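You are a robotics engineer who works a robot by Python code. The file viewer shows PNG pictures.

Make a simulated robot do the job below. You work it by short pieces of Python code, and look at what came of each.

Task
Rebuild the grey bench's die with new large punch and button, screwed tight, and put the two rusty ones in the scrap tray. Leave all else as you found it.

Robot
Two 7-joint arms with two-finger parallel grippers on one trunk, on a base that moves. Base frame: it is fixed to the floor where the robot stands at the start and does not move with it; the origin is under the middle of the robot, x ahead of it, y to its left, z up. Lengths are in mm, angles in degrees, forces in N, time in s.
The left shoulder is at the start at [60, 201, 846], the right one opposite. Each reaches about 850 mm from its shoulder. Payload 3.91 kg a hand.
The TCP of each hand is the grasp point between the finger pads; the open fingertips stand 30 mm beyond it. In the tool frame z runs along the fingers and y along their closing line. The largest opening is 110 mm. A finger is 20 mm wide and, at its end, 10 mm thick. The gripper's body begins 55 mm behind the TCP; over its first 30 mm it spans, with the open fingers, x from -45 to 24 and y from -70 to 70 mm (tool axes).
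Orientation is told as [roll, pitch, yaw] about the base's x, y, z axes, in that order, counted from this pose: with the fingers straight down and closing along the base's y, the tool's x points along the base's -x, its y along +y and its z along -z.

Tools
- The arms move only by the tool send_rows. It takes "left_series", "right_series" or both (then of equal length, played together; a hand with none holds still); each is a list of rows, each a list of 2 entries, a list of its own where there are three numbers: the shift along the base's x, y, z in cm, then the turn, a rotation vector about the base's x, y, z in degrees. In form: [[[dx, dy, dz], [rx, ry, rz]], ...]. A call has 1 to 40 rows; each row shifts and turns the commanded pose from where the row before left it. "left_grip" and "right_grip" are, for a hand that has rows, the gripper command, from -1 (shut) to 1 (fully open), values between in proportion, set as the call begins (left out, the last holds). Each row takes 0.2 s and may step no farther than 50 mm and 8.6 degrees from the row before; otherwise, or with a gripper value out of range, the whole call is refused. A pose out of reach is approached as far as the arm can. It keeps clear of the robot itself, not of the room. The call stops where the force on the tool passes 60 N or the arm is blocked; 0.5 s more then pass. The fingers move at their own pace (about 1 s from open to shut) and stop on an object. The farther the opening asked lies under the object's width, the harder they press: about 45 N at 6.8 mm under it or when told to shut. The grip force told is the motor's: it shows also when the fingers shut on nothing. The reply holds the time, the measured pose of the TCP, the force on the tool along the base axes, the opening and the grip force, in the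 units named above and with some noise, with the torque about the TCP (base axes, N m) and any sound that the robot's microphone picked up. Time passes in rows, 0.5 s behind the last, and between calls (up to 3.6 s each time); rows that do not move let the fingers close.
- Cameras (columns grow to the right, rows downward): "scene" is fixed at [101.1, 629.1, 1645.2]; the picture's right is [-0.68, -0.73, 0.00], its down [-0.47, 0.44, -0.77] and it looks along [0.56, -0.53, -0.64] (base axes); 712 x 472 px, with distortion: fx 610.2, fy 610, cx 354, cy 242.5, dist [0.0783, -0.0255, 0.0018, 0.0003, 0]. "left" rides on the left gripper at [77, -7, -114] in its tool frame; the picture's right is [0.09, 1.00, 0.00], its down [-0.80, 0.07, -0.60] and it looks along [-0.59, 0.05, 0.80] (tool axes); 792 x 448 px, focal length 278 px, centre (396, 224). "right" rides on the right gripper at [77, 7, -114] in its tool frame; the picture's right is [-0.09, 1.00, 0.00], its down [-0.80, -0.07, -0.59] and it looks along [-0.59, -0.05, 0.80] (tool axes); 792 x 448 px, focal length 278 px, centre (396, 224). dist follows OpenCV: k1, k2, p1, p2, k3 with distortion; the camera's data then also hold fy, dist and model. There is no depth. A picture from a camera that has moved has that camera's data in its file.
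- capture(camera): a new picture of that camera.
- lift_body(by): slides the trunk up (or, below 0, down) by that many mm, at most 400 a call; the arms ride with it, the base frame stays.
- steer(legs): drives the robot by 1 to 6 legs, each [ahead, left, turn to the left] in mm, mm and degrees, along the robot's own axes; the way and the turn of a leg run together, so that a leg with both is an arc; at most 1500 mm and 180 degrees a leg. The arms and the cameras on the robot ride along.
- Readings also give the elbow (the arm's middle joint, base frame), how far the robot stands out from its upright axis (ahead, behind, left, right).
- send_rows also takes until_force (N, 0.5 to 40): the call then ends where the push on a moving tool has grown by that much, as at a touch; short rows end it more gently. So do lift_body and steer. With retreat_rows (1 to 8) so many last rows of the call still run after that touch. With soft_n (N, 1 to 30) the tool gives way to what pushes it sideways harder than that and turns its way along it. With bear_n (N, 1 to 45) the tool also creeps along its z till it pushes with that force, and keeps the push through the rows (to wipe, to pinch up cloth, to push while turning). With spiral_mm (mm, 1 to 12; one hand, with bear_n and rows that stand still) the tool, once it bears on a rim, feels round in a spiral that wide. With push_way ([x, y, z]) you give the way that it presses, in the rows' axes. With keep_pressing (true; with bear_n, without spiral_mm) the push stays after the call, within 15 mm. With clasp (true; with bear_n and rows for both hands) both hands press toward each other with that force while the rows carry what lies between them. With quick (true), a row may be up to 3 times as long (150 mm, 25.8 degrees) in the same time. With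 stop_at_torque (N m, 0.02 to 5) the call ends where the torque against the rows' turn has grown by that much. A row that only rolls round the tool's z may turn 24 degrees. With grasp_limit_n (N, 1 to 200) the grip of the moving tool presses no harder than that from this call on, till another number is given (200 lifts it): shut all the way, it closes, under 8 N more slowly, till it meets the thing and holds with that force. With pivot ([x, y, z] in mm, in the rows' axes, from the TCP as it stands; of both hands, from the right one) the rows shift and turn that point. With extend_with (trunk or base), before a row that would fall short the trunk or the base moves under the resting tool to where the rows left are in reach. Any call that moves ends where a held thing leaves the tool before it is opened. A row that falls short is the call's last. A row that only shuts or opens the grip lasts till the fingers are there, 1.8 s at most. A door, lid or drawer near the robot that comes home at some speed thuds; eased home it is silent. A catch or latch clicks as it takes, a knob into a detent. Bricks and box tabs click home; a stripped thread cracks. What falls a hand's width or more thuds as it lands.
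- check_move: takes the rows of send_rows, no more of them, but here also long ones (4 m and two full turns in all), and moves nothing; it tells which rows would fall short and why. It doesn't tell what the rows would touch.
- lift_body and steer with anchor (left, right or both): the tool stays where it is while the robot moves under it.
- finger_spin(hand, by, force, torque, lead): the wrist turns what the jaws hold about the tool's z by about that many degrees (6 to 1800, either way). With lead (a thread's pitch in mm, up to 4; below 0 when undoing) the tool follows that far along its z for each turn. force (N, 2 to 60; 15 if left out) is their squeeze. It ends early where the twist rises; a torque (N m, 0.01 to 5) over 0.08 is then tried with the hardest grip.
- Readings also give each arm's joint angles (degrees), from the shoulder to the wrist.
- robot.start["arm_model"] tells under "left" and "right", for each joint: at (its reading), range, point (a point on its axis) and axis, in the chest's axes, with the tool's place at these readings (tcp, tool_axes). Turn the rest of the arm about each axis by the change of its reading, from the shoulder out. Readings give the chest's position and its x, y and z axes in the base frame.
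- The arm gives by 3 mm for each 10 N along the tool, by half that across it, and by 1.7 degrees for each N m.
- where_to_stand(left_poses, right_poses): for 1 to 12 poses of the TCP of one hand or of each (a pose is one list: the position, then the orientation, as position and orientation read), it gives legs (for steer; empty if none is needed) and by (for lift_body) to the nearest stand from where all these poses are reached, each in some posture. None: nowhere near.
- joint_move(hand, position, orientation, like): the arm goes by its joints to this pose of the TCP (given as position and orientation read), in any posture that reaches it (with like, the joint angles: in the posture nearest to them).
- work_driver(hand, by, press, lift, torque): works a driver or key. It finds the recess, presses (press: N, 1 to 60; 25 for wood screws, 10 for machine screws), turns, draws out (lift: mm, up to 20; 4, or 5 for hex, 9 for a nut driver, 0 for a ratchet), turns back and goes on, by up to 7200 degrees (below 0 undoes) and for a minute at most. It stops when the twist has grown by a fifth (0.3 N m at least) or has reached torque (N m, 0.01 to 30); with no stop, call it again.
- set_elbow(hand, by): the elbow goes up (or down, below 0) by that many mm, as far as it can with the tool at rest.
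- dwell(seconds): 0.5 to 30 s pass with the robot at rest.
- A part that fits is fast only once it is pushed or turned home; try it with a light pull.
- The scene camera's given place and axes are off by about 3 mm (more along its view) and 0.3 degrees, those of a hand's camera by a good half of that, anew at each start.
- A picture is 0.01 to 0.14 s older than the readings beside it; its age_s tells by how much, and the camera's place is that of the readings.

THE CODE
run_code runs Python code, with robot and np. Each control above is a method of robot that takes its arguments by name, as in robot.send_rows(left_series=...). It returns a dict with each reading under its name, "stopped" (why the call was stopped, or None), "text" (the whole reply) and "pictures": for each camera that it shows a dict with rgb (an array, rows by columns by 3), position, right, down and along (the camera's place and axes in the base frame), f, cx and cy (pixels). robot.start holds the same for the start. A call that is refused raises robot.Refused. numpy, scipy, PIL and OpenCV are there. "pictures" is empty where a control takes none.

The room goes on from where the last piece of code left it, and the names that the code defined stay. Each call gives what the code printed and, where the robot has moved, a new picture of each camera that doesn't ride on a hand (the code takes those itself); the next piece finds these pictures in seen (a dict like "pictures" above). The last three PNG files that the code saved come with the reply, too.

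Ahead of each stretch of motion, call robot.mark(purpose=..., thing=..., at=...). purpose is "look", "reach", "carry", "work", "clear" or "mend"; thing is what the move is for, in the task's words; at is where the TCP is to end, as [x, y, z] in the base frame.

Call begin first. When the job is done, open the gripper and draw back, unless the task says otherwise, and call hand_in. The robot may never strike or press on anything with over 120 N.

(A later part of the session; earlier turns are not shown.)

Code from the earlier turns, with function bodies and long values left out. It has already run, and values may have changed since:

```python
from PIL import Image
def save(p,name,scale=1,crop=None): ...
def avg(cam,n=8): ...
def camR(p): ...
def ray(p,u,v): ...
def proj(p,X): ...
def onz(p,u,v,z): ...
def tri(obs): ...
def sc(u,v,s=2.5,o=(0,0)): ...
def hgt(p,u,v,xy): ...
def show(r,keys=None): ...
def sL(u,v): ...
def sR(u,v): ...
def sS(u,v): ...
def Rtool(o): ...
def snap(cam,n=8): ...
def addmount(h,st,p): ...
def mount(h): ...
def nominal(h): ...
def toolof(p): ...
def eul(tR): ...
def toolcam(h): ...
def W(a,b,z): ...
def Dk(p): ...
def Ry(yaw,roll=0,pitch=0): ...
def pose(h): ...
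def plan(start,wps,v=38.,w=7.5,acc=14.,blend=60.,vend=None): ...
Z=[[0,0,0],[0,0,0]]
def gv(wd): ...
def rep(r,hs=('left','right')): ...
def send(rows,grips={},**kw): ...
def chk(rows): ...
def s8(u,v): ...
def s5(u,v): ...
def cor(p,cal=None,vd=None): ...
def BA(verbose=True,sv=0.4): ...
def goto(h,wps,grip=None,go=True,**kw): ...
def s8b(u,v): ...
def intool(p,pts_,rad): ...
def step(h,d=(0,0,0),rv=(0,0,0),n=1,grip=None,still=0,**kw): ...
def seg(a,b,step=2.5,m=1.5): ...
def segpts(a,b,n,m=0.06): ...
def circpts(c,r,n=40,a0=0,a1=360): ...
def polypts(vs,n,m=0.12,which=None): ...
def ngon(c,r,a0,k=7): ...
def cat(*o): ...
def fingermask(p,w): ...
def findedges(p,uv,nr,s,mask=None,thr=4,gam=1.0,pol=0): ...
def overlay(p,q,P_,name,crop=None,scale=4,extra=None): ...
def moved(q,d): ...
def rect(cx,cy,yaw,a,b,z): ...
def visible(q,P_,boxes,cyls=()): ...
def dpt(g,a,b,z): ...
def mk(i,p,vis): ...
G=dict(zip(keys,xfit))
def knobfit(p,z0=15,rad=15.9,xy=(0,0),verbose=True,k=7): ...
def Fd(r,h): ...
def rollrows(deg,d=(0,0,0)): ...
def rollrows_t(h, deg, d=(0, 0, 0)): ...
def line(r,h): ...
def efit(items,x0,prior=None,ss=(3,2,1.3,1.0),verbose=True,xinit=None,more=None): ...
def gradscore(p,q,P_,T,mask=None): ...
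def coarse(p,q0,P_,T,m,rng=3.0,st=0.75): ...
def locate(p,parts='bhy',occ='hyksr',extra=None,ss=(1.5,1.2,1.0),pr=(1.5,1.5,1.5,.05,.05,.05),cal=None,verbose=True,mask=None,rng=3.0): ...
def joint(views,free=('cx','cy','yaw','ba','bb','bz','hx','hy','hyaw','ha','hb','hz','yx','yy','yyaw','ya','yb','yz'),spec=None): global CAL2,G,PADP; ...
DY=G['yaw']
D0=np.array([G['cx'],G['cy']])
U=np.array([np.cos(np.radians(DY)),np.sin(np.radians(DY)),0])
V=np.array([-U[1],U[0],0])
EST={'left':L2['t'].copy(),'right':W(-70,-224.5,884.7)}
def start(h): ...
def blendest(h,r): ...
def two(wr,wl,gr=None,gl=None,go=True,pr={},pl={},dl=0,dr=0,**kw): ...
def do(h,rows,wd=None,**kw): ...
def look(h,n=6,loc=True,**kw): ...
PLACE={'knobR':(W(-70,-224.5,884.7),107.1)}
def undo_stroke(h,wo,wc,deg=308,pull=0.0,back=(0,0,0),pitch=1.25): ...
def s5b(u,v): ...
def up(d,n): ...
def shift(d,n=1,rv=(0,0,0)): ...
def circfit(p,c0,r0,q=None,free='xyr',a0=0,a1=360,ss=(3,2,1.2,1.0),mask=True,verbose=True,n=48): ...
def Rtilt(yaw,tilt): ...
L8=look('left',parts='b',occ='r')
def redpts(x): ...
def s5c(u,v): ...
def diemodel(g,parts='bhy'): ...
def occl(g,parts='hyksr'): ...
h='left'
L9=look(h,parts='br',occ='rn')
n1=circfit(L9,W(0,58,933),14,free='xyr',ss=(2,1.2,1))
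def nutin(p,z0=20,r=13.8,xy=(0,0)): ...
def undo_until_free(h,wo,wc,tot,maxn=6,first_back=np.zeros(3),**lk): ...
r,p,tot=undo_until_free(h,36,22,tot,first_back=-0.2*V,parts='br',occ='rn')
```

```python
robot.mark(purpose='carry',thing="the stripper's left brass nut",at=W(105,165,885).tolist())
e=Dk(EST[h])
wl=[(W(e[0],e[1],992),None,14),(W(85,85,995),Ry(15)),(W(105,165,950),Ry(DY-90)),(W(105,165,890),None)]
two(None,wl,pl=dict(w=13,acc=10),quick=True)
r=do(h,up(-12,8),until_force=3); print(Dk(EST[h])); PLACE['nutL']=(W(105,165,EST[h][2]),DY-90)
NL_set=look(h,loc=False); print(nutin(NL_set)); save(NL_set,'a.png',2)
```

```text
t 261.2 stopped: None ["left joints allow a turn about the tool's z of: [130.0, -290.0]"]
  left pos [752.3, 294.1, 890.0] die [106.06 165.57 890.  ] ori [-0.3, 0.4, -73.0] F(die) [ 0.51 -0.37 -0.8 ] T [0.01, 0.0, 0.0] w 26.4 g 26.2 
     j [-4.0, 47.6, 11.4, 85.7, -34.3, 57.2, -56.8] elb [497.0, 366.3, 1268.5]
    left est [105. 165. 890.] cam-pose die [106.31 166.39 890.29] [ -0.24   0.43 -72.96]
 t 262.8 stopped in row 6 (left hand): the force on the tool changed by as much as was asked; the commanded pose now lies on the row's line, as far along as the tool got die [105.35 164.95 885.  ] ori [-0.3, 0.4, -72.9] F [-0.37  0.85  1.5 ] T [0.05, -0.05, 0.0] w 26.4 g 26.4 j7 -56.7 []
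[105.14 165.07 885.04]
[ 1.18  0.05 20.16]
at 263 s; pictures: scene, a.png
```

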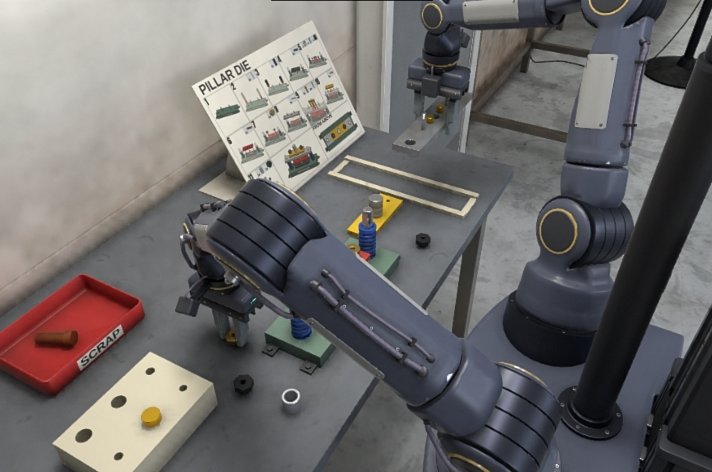

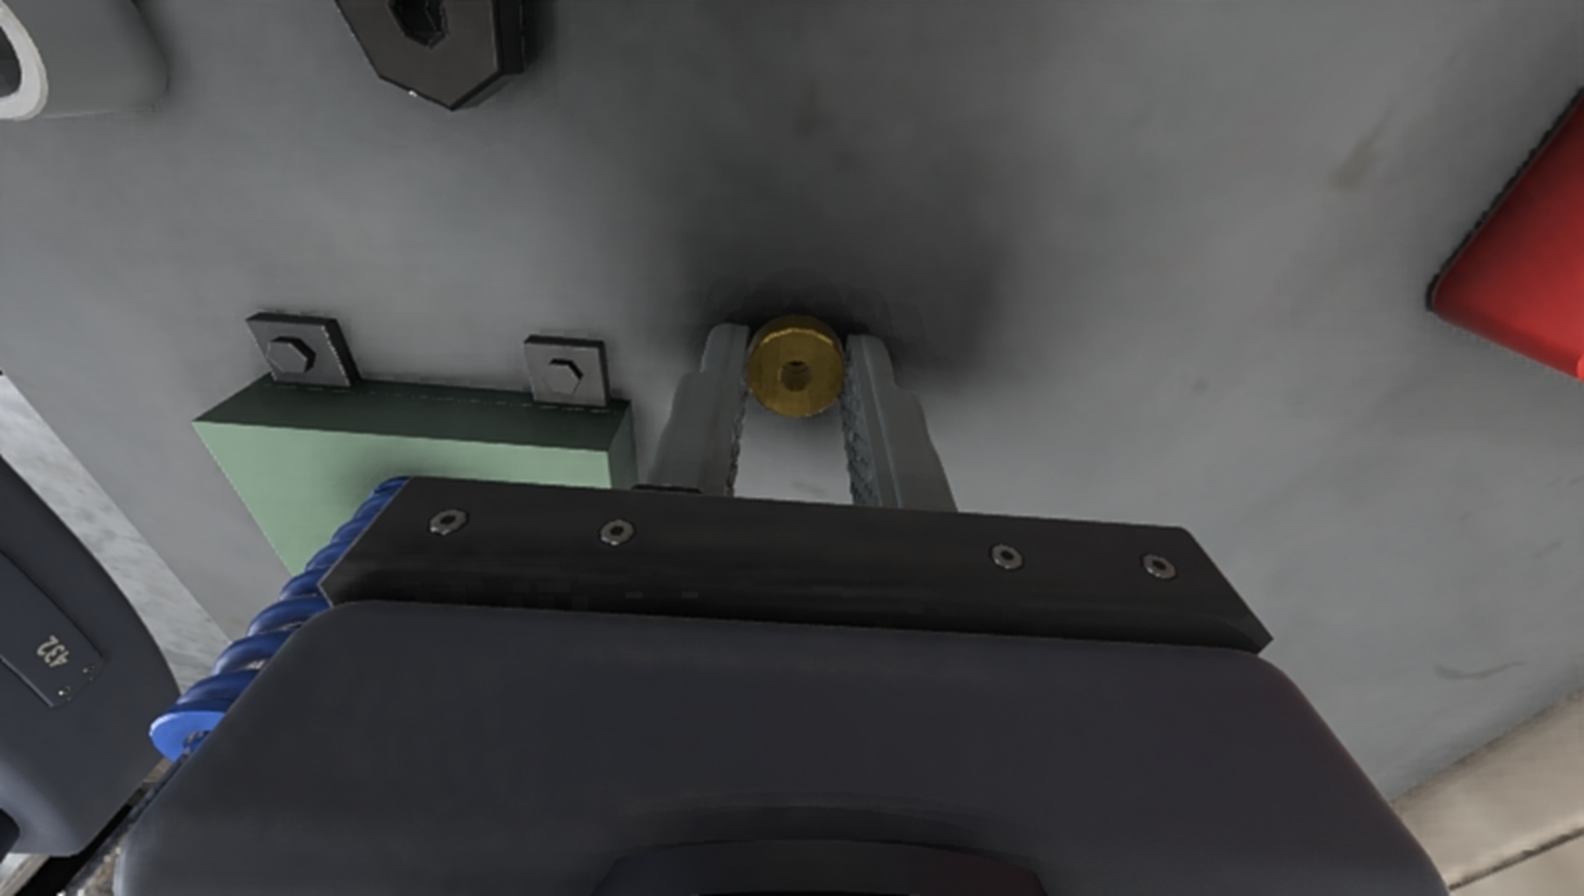

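```python
robot.mark(purpose='reach',thing="the stripper's right brass nut",at=W(0,-58,954).tolist())
wl=[(W(105,165,975),Ry(DY-90),40),(W(85,20,1005),Ry(-150)),(W(0,-58,1005),Ry(-195),30),(W(0,-58,954.5),None)]
two(None,wl,go=False,pl=dict(w=8.2,acc=10))
two(None,wl,gl=38,dl=3,pl=dict(w=8.2,acc=10))
p=look(h,parts='br',occ='rn'); x=nutin(p); print(x,Dk(p['t']+p['R']@x)); overlay(p,p['q'],p['used'],'a.png',scale=2)
```

```text
{'left': 23}
23 rows: every row is in reach
t 268.9 stopped: None ["left joints allow a turn about the tool's z of: [40.0, -360.0]"]
  left pos [716.4, 49.2, 954.3] die [ -0.2  -57.97 954.3 ] ori [0.2, 0.0, 164.8] F(die) [ 0.35 -0.21  0.3 ] T [-0.02, 0.0, 0.03] w 38.2 g 0.1 
     j [-18.8, 56.1, 37.6, 84.2, -46.9, 71.9, -141.0] elb [540.0, 293.9, 1255.2]
    left est [ -0.  -58.  954.5] cam-pose die [ -0.23 -56.52 953.49] [  0.14  -0.06 164.81]
located n 154 med 0.109 d [ 0.73 -1.09 -0.27 -0.02 -0.13  0.13] sd [0.05 0.05 0.07] tool die [  0.14 -57.77 953.23] [  0.13   0.08 164.94]
   est was [ -0.  -58.  954.5]
[ 0.32  0.75 20.24] [  0.02 -58.64 932.99]
at 269 s; pictures: scene, a.png
```

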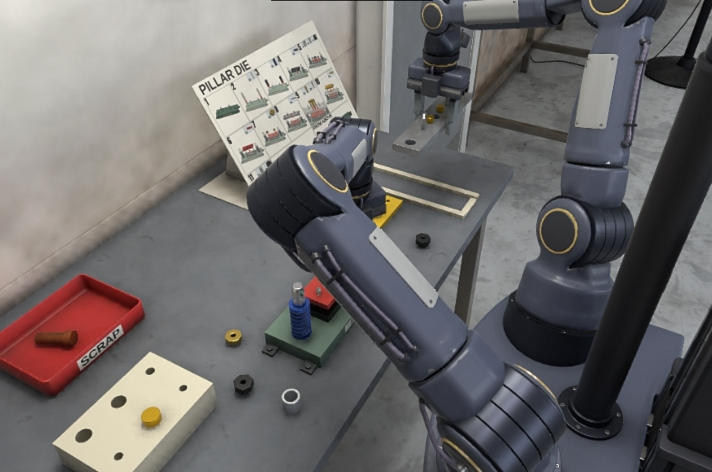

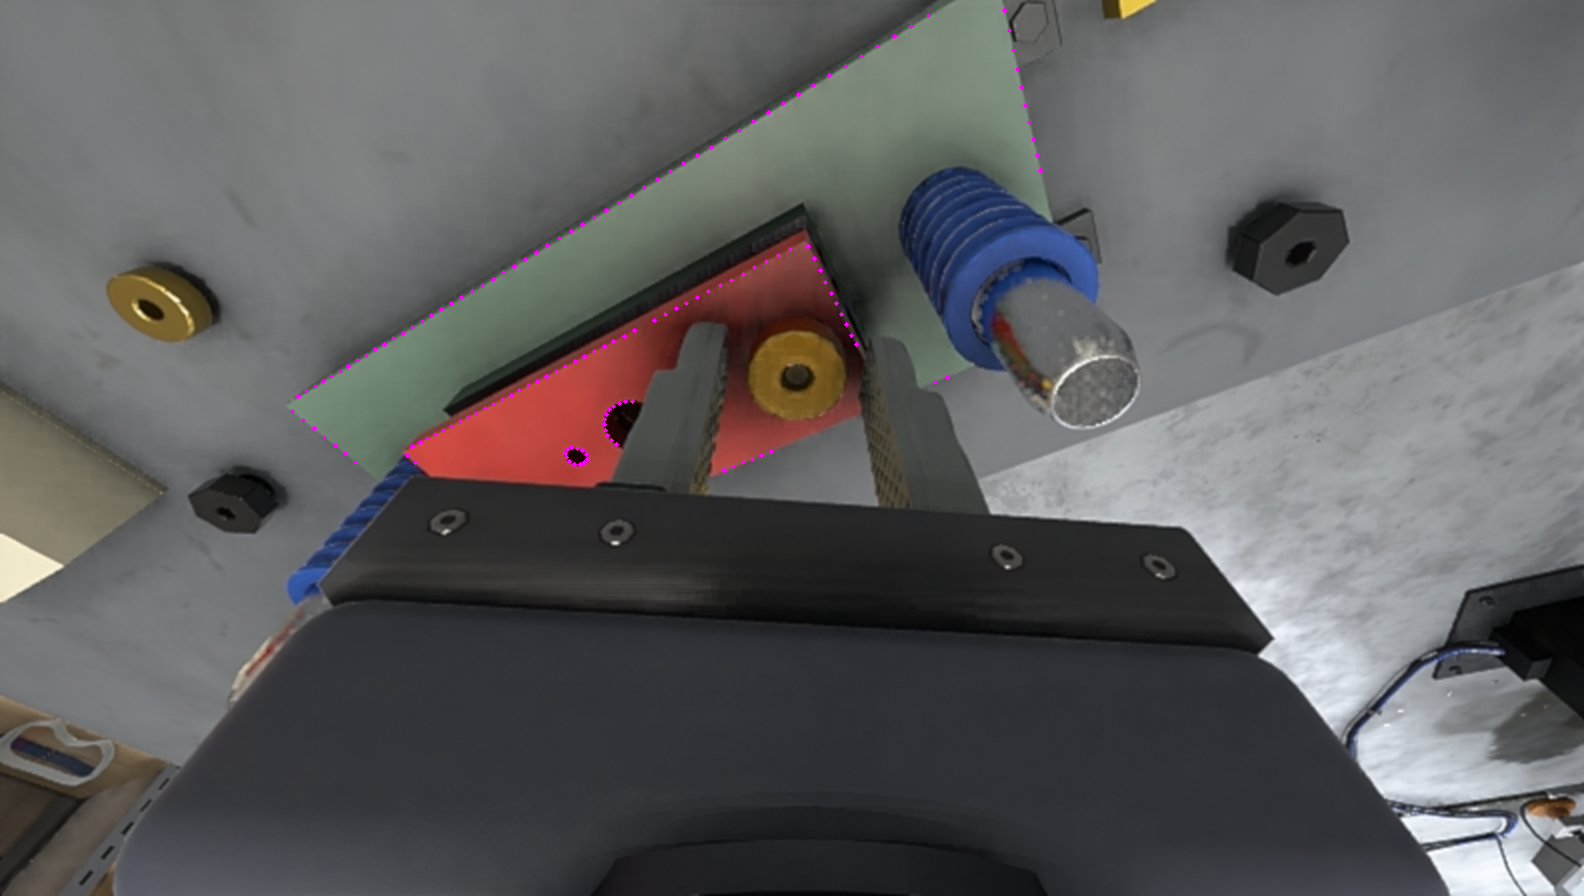

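```python
robot.mark(purpose='work',thing="the stripper's right brass nut",at=W(0,-58,961).tolist())
r=do(h,shift(-0.8*V+[0,0,0.4])+[Z]*2+rollrows(308,[0,0,1.07]),22); tot=308
r=undo_stroke(h,36,22); tot+=308
p=look(h,3,parts='br',occ='rn'); x=nutin(p); print(x,Dk(p['t']+p['R']@x))
r=undo_stroke(h,36,22,pull=1.0); tot+=308
if r[h+'_mean force'][2]<-1.8:
    r,p,tot=undo_until_free(h,36,22,tot,parts='br',occ='rn')
save(p,'a.png',4.5,(240,0,600,250)); NR_off=p
```

```text
t 273.0 None die [  0.25 -58.53 955.9 ] ori [0.4, -0.4, 112.9] F [-1.11  2.85 -1.5 ] T [0.03, 0.02, -0.03] w 26.9 g 26.8 j7 128.0 []
 t 276.9 None die [ -0.69 -58.87 954.  ] ori [0.1, 0.1, 164.5] F [ 0.63  0.01 -0.3 ] T [0.04, 0.0, 0.02] w 36.1 g 0.0 j7 -141.3 []
 t 281.0 None die [  0.31 -56.67 955.7 ] ori [0.3, -0.1, 113.2] F [ 0.69  2.93 -0.8 ] T [0.01, 0.0, -0.02] w 26.5 g 25.9 j7 128.7 []
located n 109 med 0.158 d [ 1.59 -1.69 -0.88  0.   -0.09  0.09] sd [0.06 0.06 0.08] tool die [  0.29 -58.28 956.64] [  0.3   -0.03 113.22]
   est was [  0.14 -58.57 955.77]
[ 0.32 -0.48 20.44] [  0.69 -58.56 936.2 ]
 t 284.9 None die [  0.39 -57.74 958.  ] ori [0.2, -0.3, 164.5] F [-0.48  0.15 -0.2 ] T [0.0, -0.01, -0.02] w 35.8 g 0.1 j7 -141.4 []
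 t 289.1 None die [ -0.53 -57.67 959.4 ] ori [0.4, -0.3, 113.1] F [-3.01  1.45 -4.3 ] T [0.07, 0.07, -0.04] w 26.3 g 25.7 j7 128.9 []
   mean F [-2.1   1.55 -3.58]
 t 293.5 None die [ -0.48 -58.2  959.3 ] ori [0.2, -0.3, 164.6] F [-0.62 -0.33 -1.4 ] T [0.01, -0.02, -0.01] w 36.4 g 0.0 j7 -141.2 []
 t 297.8 None die [  0.25 -58.53 959.4 ] ori [0.3, -0.4, 112.7] F [ 1.21 -0.48 -4.  ] T [0.03, -0.03, 0.03] w 26.9 g 26.8 j7 128.7 []
   mean F [ 2.09  0.47 -2.92]
located n 113 med 0.114 d [ 0.2  -0.43  0.25 -0.   -0.06  0.02] sd [0.06 0.06 0.08] tool die [  0.3  -58.92 959.94] [  0.26  -0.31 112.74]
   est was [  0.29 -58.28 959.78]
1232 nut in tool [ 0.67  0.16 20.38] nut [  0.11 -59.5  939.56]
 t 301.7 None die [ -0.17 -58.2  959.  ] ori [0.0, -0.3, 164.7] F [ 0.16 -0.15  0.2 ] T [0.03, 0.0, 0.03] w 35.7 g 0.1 j7 -141.0 []
 t 306.1 None die [ -0.36 -58.14 963.4 ] ori [0.0, -0.1, 112.9] F [0.4  0.61 0.1 ] T [-0.01, 0.0, 0.05] w 26.8 g 26.2 j7 129.2 []
   mean F [-0.07 -0.56 -0.74]
located n 114 med 0.11 d [ 0.89 -1.06 -0.24 -0.01 -0.07 -0.01] sd [0.06 0.06 0.08] tool die [  0.08 -58.64 962.7 ] [ -0.12  -0.08 113.08]
   est was [  0.3  -58.92 961.01]
1540 nut in tool [ 0.18 -0.02 20.19] nut [  0.16 -58.79 942.51]
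at 306 s; pictures: scene, a.png
```

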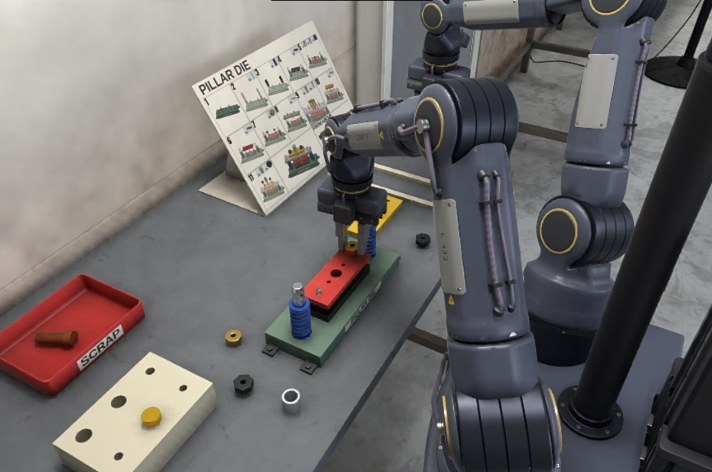

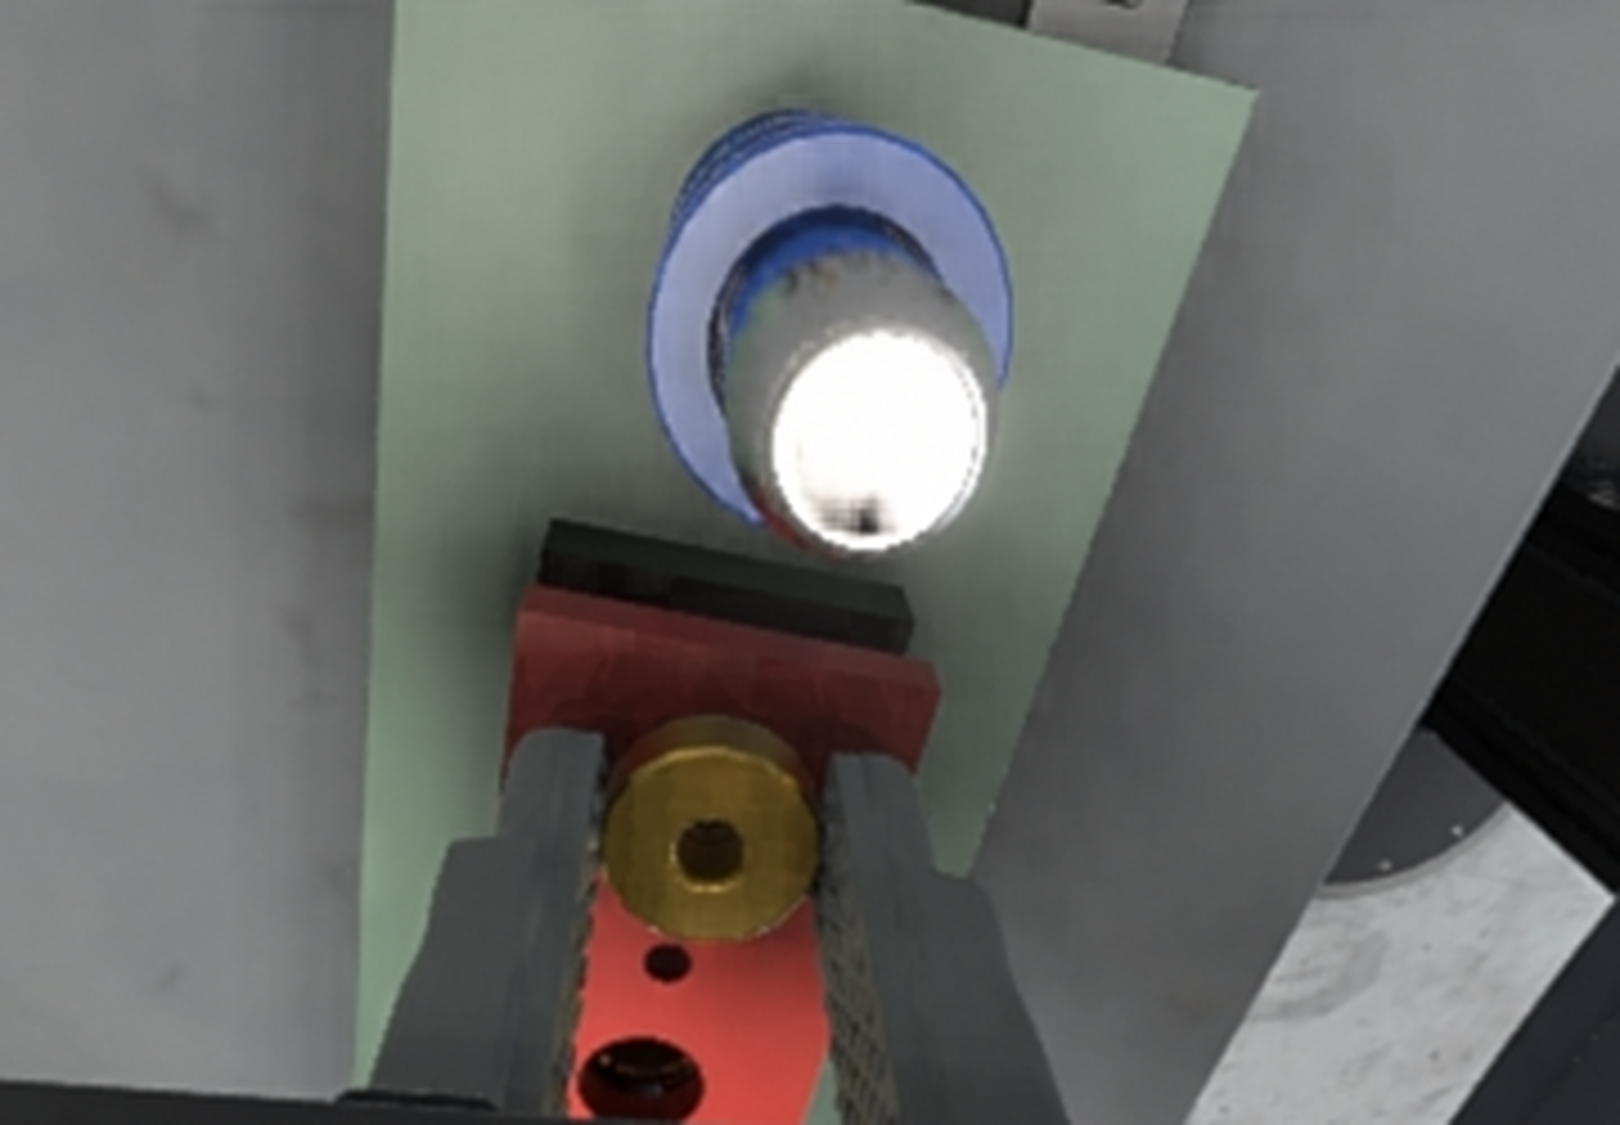

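```python
robot.mark(purpose='carry',thing="the stripper's right brass nut",at=W(108,108,885).tolist())
e=Dk(EST[h])
wl=[(W(e[0],e[1],992),None,14),(W(90,50,990),Ry(DY+90)),(W(108,108,950),None),(W(108,108,889),None)]
two(None,wl,pl=dict(acc=10))
r=do(h,up(-12,8),until_force=3); print(Dk(EST[h])); PLACE['nutR']=(W(108,108,EST[h][2]),DY+90)
NR_set=look(h,loc=False); print(nutin(NR_set)); save(NR_set,'a.png',2)
robot.mark(purpose='reach',thing="the die's red stripper",at=W(0,0,943).tolist())
r=do(h,[Z]*2+up(25,2),38)
wl=[(W(108,108,975),None,40),(W(30,10,1005),None),(W(0,0,985),Ry(DY+90),20),(W(0,0,965),None)]
two(None,wl,gl=72,pl=dict(acc=10))
p=look(h,parts='br',occ='r'); overlay(p,p['q'],p['used'],'b.png',scale=2); LS_pre=p
```

```text
t 308.6 stopped: stopped in row 11 (left hand): the held thing left the tool; the commanded pose is now the measured one ["left joints allow a turn about the tool's z of: [310.0, -100.0]", 'stopped in row 11 (left hand): the held thing left the tool; the commanded pose is now the measured one']
  left pos [771.2, 236.7, 932.3] die [107.26 105.15 932.3 ] ori [0.3, -0.3, 106.8] F(die) [-0.2   0.37 -0.2 ] T [0.0, 0.0, -0.01] w 25.1 g 0.1 
     j [-37.9, 51.7, -30.9, 80.0, 5.1, 58.9, 102.8] elb [502.3, 215.1, 1300.0]
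    left est [107.   105.39 932.27] cam-pose die [106.74 105.63 932.25] [  0.31  -0.45 106.86]
 t 310.9 None die [107.65 103.67 919.2 ] ori [0.4, -0.5, 106.7] F [ 0.09  0.29 -0.8 ] T [0.0, -0.01, 0.01] w 22.0 g 0.2 j7 102.7 []
[107.   105.39 920.27]
[-0.92 -0.22 20.11]
 t 312.6 None die [106.77 105.93 944.8 ] ori [0.2, -0.1, 106.9] F [-0.06 -0.19 -0.3 ] T [-0.02, -0.01, -0.02] w 38.2 g 0.1 j7 102.8 []
t 314.7 stopped: None ["left joints allow a turn about the tool's z of: [340.0, -90.0]"]
  left pos [699.9, 102.5, 964.8] die [ -0.31  -2.18 964.8 ] ori [0.3, -0.2, 106.9] F(die) [-0.54 -0.04 -0.5 ] T [-0.04, 0.0, -0.02] w 72.1 g 0.1 
     j [-57.6, 46.7, -30.2, 91.4, 5.8, 57.9, 119.4] elb [438.9, 161.5, 1339.8]
    left est [ -0.  -0. 965.] cam-pose die [ -0.37  -0.58 963.78] [  0.2   -0.19 106.97]
located n 196 med 0.149 d [ 0.58 -1.44 -0.61 -0.02 -0.01 -0.05] sd [0.04 0.05 0.08] tool die [ -0.25  -2.13 963.17] [  0.19  -0.17 106.91]
   est was [ -0.  -0. 965.]
at 315 s; pictures: scene, a.png, b.png
```

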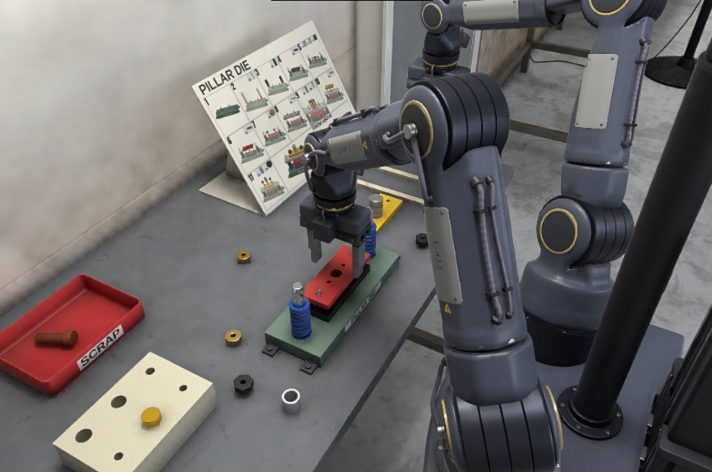

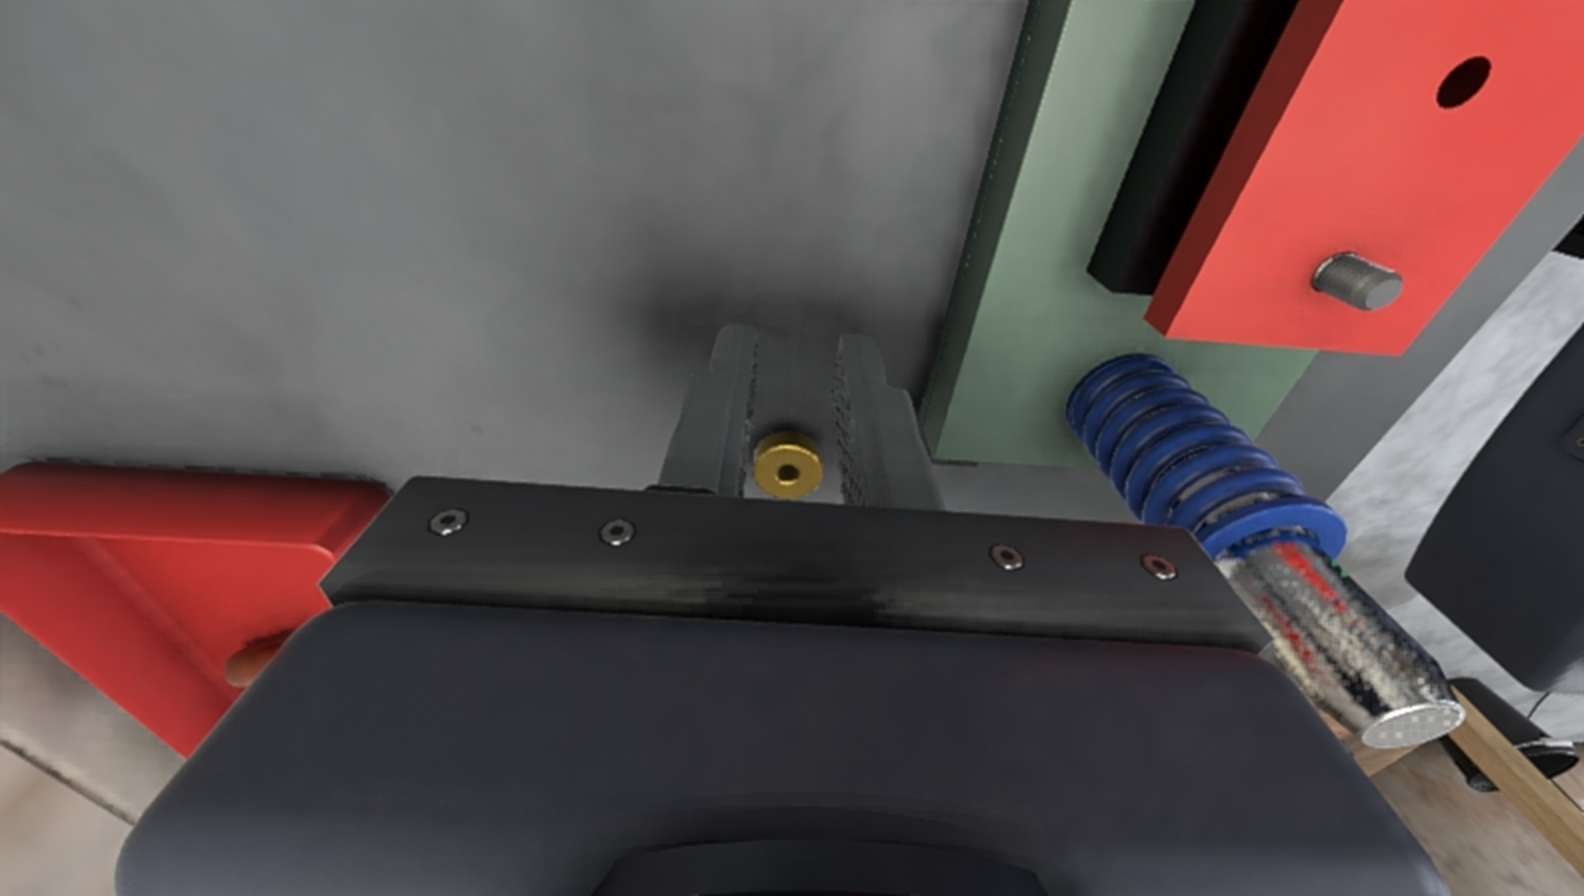

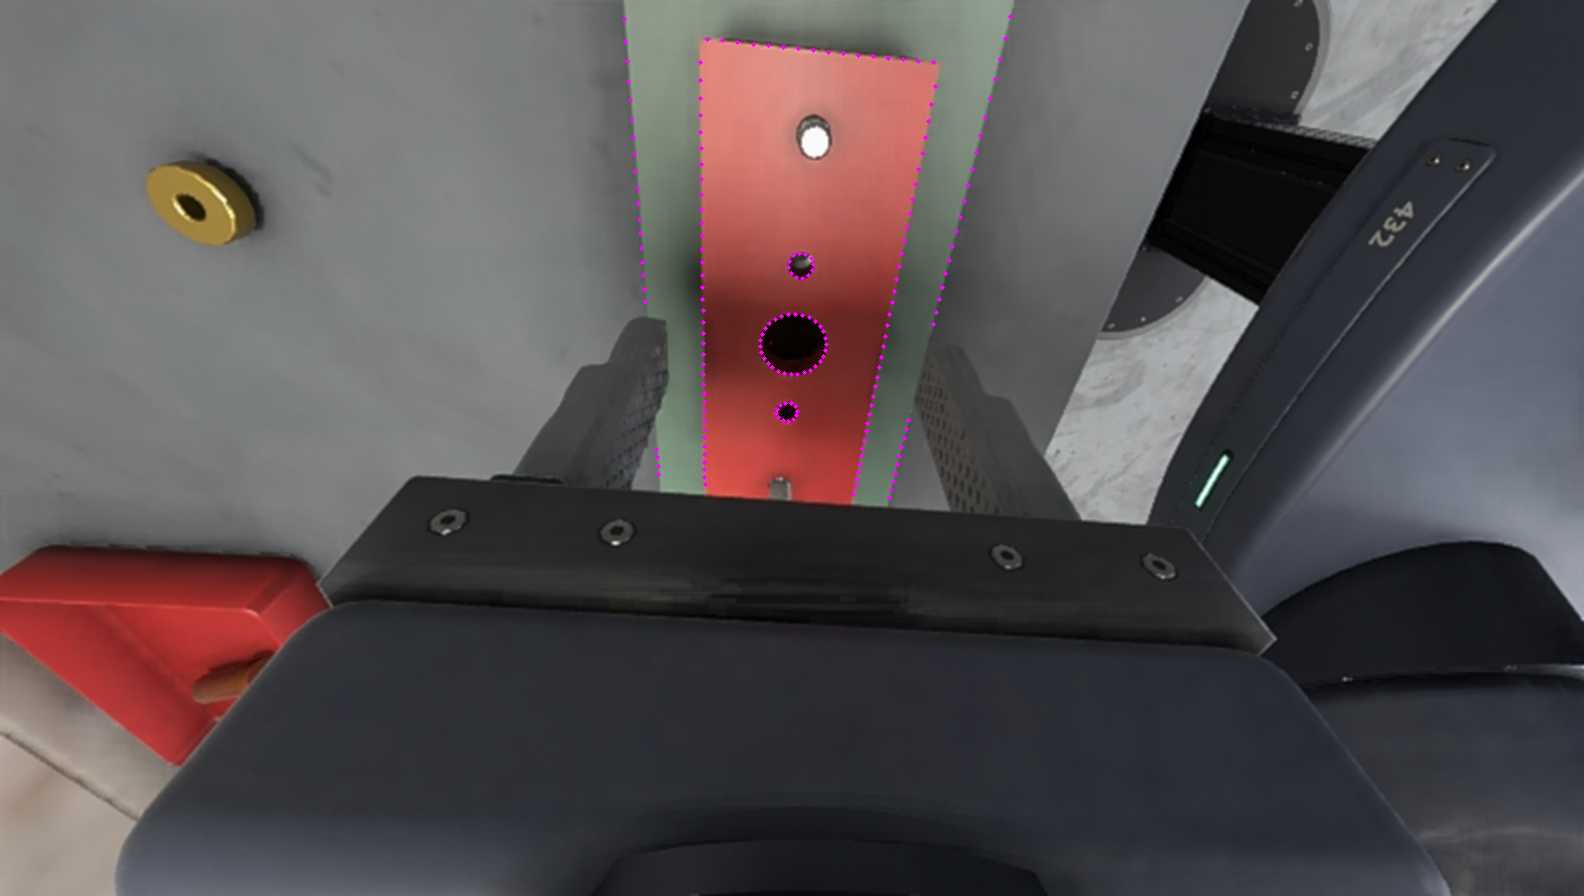

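```python
S2=snap('scene',8); a=Image.fromarray(S2['rgb']).crop((225,240,265,275)).resize((640,560),Image.LANCZOS); b=Image.fromarray(S2['rgb']).crop((213,321,253,356)).resize((640,560),Image.LANCZOS)
im=Image.new('RGB',(1280,560)); im.paste(a,(0,0)); im.paste(b,(640,0)); im.save('a.png')
save(LS_pre,'b.png',14,(60,65,145,135))
x=circfit(LS_pre,onz(LS_pre['q'],191/2,207/2,864.3),13.8,free='xyr',ss=(2,1.2,1))
print('tri',tri([(LS_pre['q'],191/2,207/2),(cor(S2),243.3,255)]), Dk(tri([(LS_pre['q'],191/2,207/2),(cor(S2),243.3,255)])[0]))
NRpos=x[:3].copy()
for tilt in (0,8,12):
    az=np.degrees(np.arctan2(*(NRpos-W(-362,245,0))[1::-1])); 
    R_=Rtilt(az,-tilt); tgt=np.r_[NRpos[:2],853]-32.5*R_[:,2]
    rows=plan(start('left'),[(tgt+[0,0,100],R_),(tgt,None)]); print(az,tilt,R_[:,2]); chk({'left':rows})
```

```text
circle [217.77  -9.79 864.3 ] r 13.49 n 48 med 0.08 sd [0.05 0.05 0.   0.03]
tri (array([912.53, 160.82, 861.21]), [0.8, 0.8]) [220.06  -8.9  861.21]
-6.639260241459162 0 [ 0.  0. -1.]
21 rows: every row is in reach
-6.639260241459162 8 [ 0.14 -0.02 -0.99]
21 rows: every row is in reach
-6.639260241459162 12 [ 0.21 -0.02 -0.98]
21 rows: every row is in reach
at 315 s; pictures: scene, a.png, b.png
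```

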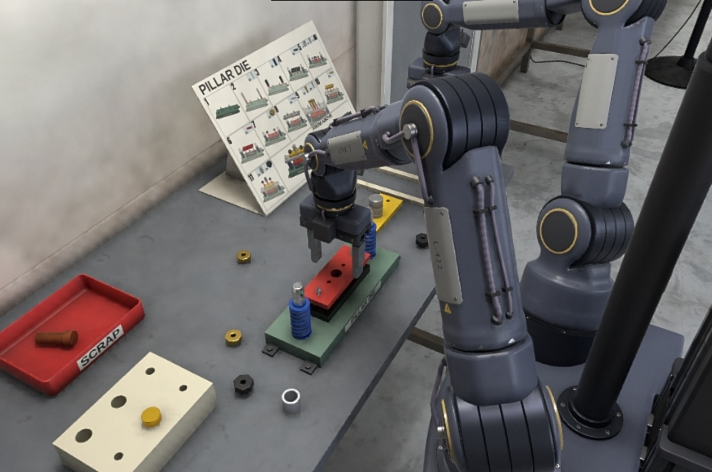

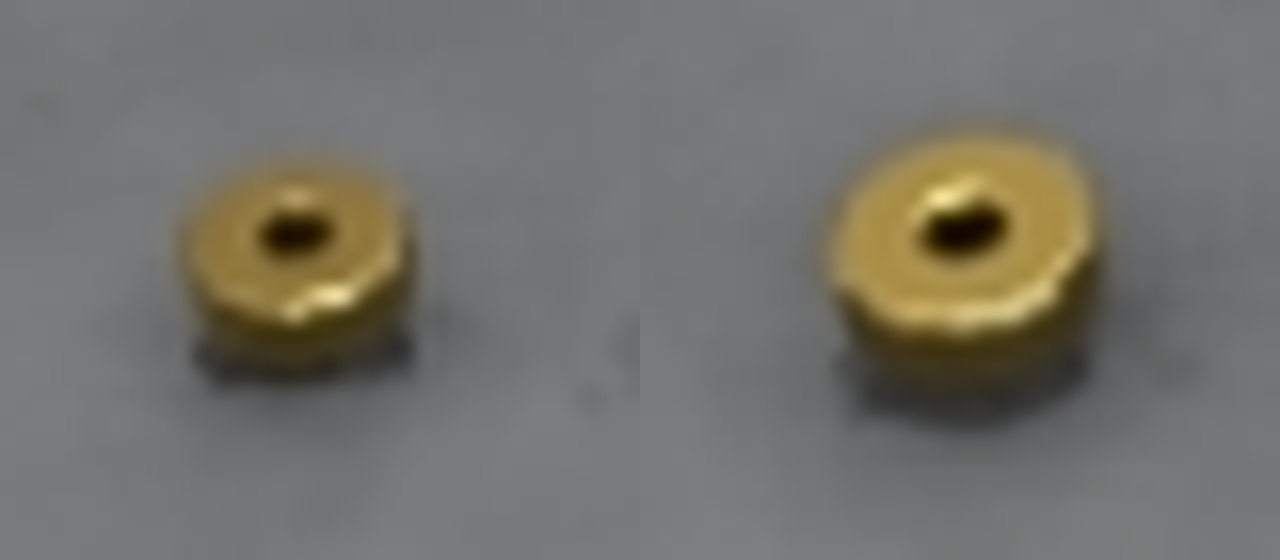

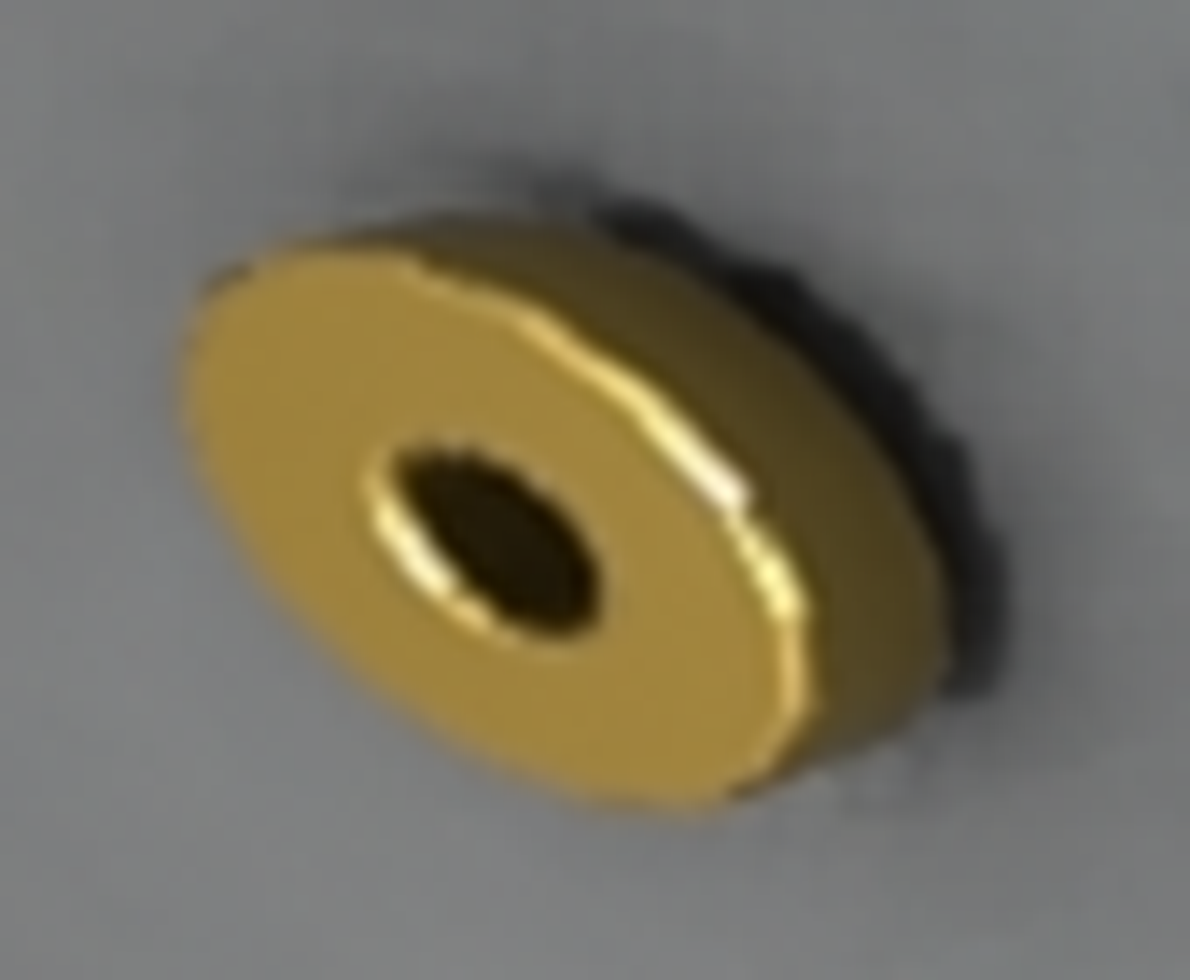

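```python
_two,_do=two,do
def guard(r,kw):
    s=r['stopped']
    if s and not('as much as was asked' in s or 'torque' in s and 'stop_at_torque' in kw): raise RuntimeError(s)
    return r
def two(*a,**kw):
    r=_two(*a,**kw); return r if kw.get('go')==False else guard(r,kw)
def do(*a,**kw): return guard(_do(*a,**kw),kw)
robot.mark(purpose='reach',thing="the die's red stripper",at=W(0,0,942).tolist())
two(None,[(W(0.1,0,942),Ry(DY+90))],pl=dict(v=10,acc=6))
p=look(h,parts='br',occ='r')
d=W(0.1,0,942)-EST[h]; print(Dk(d+np.r_[D0,0]))
r=do(h,shift(d)+[Z]*3,42)
LS_grip=look(h,parts='br',occ='r')
robot.mark(purpose='carry',thing="the die's red stripper",at=W(120,15,882).tolist())
r=do(h,up(2,1)+up(26,6)+[Z]*2,until_force=18)
LS_up=look(h,loc=False); LS_up['est']=EST[h].copy(); save(LS_up,'a.png',2)
```

```text
t 315.9 stopped: None ["left joints allow a turn about the tool's z of: [340.0, -90.0]"]
  left pos [701.7, 105.2, 942.3] die [  2.2   -0.13 942.3 ] ori [0.3, -0.2, 106.9] F(die) [ 0.34 -0.94 -0.4 ] T [0.0, 0.01, 0.04] w 72.1 g 0.0 
     j [-56.3, 48.7, -29.6, 92.6, 6.4, 54.7, 118.6] elb [450.0, 158.7, 1329.2]
    left est [  0.1   0.  942. ] cam-pose die [  1.42  -0.55 941.86] [  0.28  -0.1  106.8 ]
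located n 177 med 0.151 d [-0.03 -0.23 -0.35  0.01 -0.    0.02] sd [0.03 0.03 0.06] tool die [  1.33  -0.76 941.52] [  0.28  -0.11 106.82]
   est was [  0.1   0.  942. ]
[-1.23  0.76  0.48]
 t 316.8 None die [ -0.21   2.6  943.6 ] ori [0.0, -0.1, 107.1] F [0.4  0.61 1.1 ] T [-0.05, 0.01, 0.0] w 55.9 g 44.7 j7 119.0 []
   mean F [-0.    0.61  0.69]
located n 158 med 0.148 d [ 1.29 -0.01 -1.34  0.    0.02  0.03] sd [0.03 0.03 0.06] tool die [  0.04   1.05 942.9 ] [ -0.    -0.12 107.19]
   est was [  0.1  -0.  942. ]
 t 318.8 None die [  0.32   1.6  969.3 ] ori [0.1, -0.2, 107.1] F [-0.21  0.69 -5.9 ] T [0.0, -0.02, 0.0] w 55.9 g 44.7 j7 119.5 []
   mean F [ 0.13  0.12 -5.89]
at 319 s; pictures: scene, a.png
```

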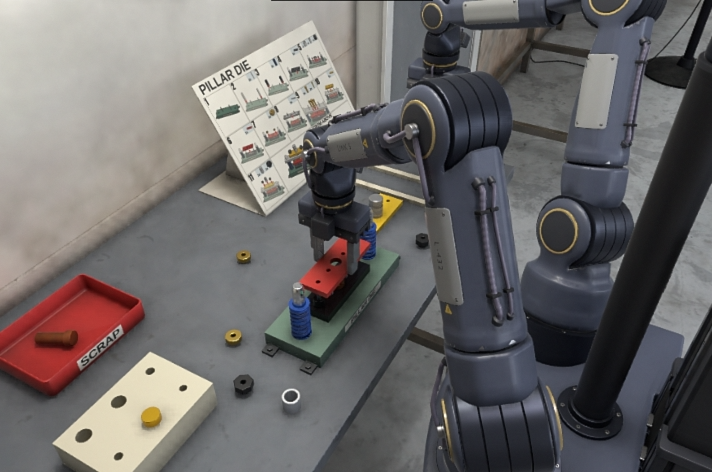

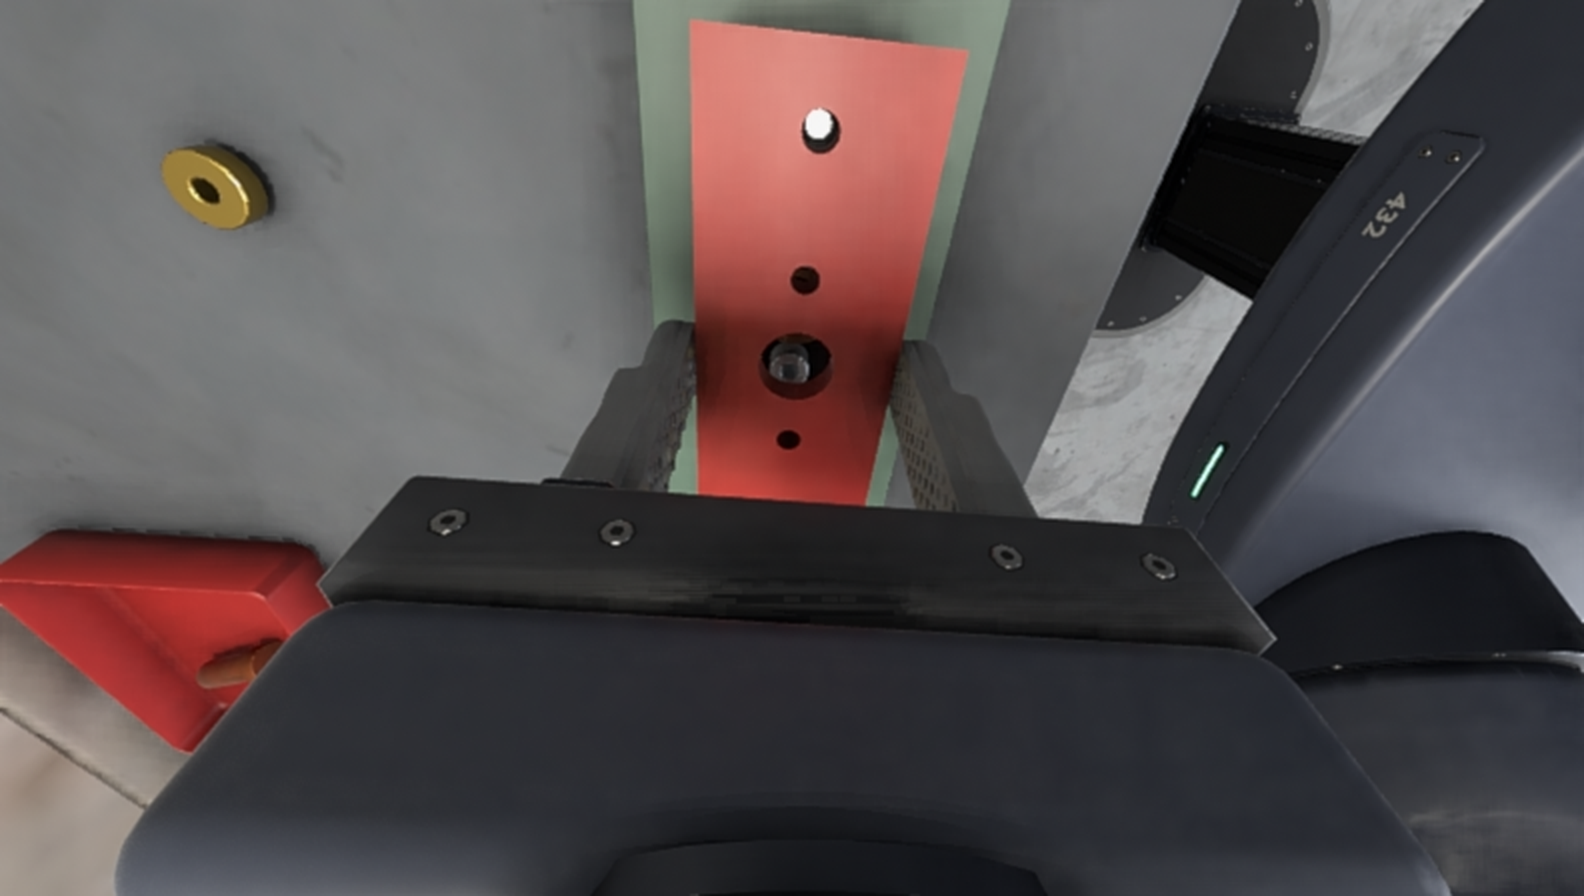

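```python
wl=[(W(25,3,982),None),(W(120,12,975),None),(W(120,12,888),None)]
two(None,wl,pl=dict(v=26,acc=7,blend=45))
r=do(h,up(-12,8),until_force=7); print(Dk(EST[h])); PLACE['stripper']=(W(120,12,EST[h][2]),DY+90)
LS_set=look(h,loc=False); save(LS_set,'a.png',2)
```

```text
t 321.5 stopped: None ["left joints allow a turn about the tool's z of: [320.0, -80.0]"]
  left pos [809.6, 152.3, 886.8] die [119.17  13.19 886.8 ] ori [0.1, -0.2, 107.1] F(die) [-0.5  -1.62 -5.8 ] T [0.0, -0.01, 0.0] w 55.9 g 45.4 
     j [-41.1, 64.1, -28.0, 69.3, 8.1, 59.0, 110.9] elb [540.3, 170.2, 1253.8]
    left est [120.  12. 888.] cam-pose die [119.86  13.18 887.81] [  0.14  -0.14 107.1 ]
 t 323.3 stopped in row 6 (left hand): the force on the tool changed by as much as was asked; the commanded pose now lies on the row's line, as far along as the tool got die [120.53  13.51 883.3 ] ori [0.1, -0.1, 107.1] F [-0.04  0.22 -5.9 ] T [-0.02, -0.04, 0.01] w 55.9 g 45.4 j7 110.8 []
[119.89  13.52 883.84]
at 323 s; pictures: scene, a.png
```

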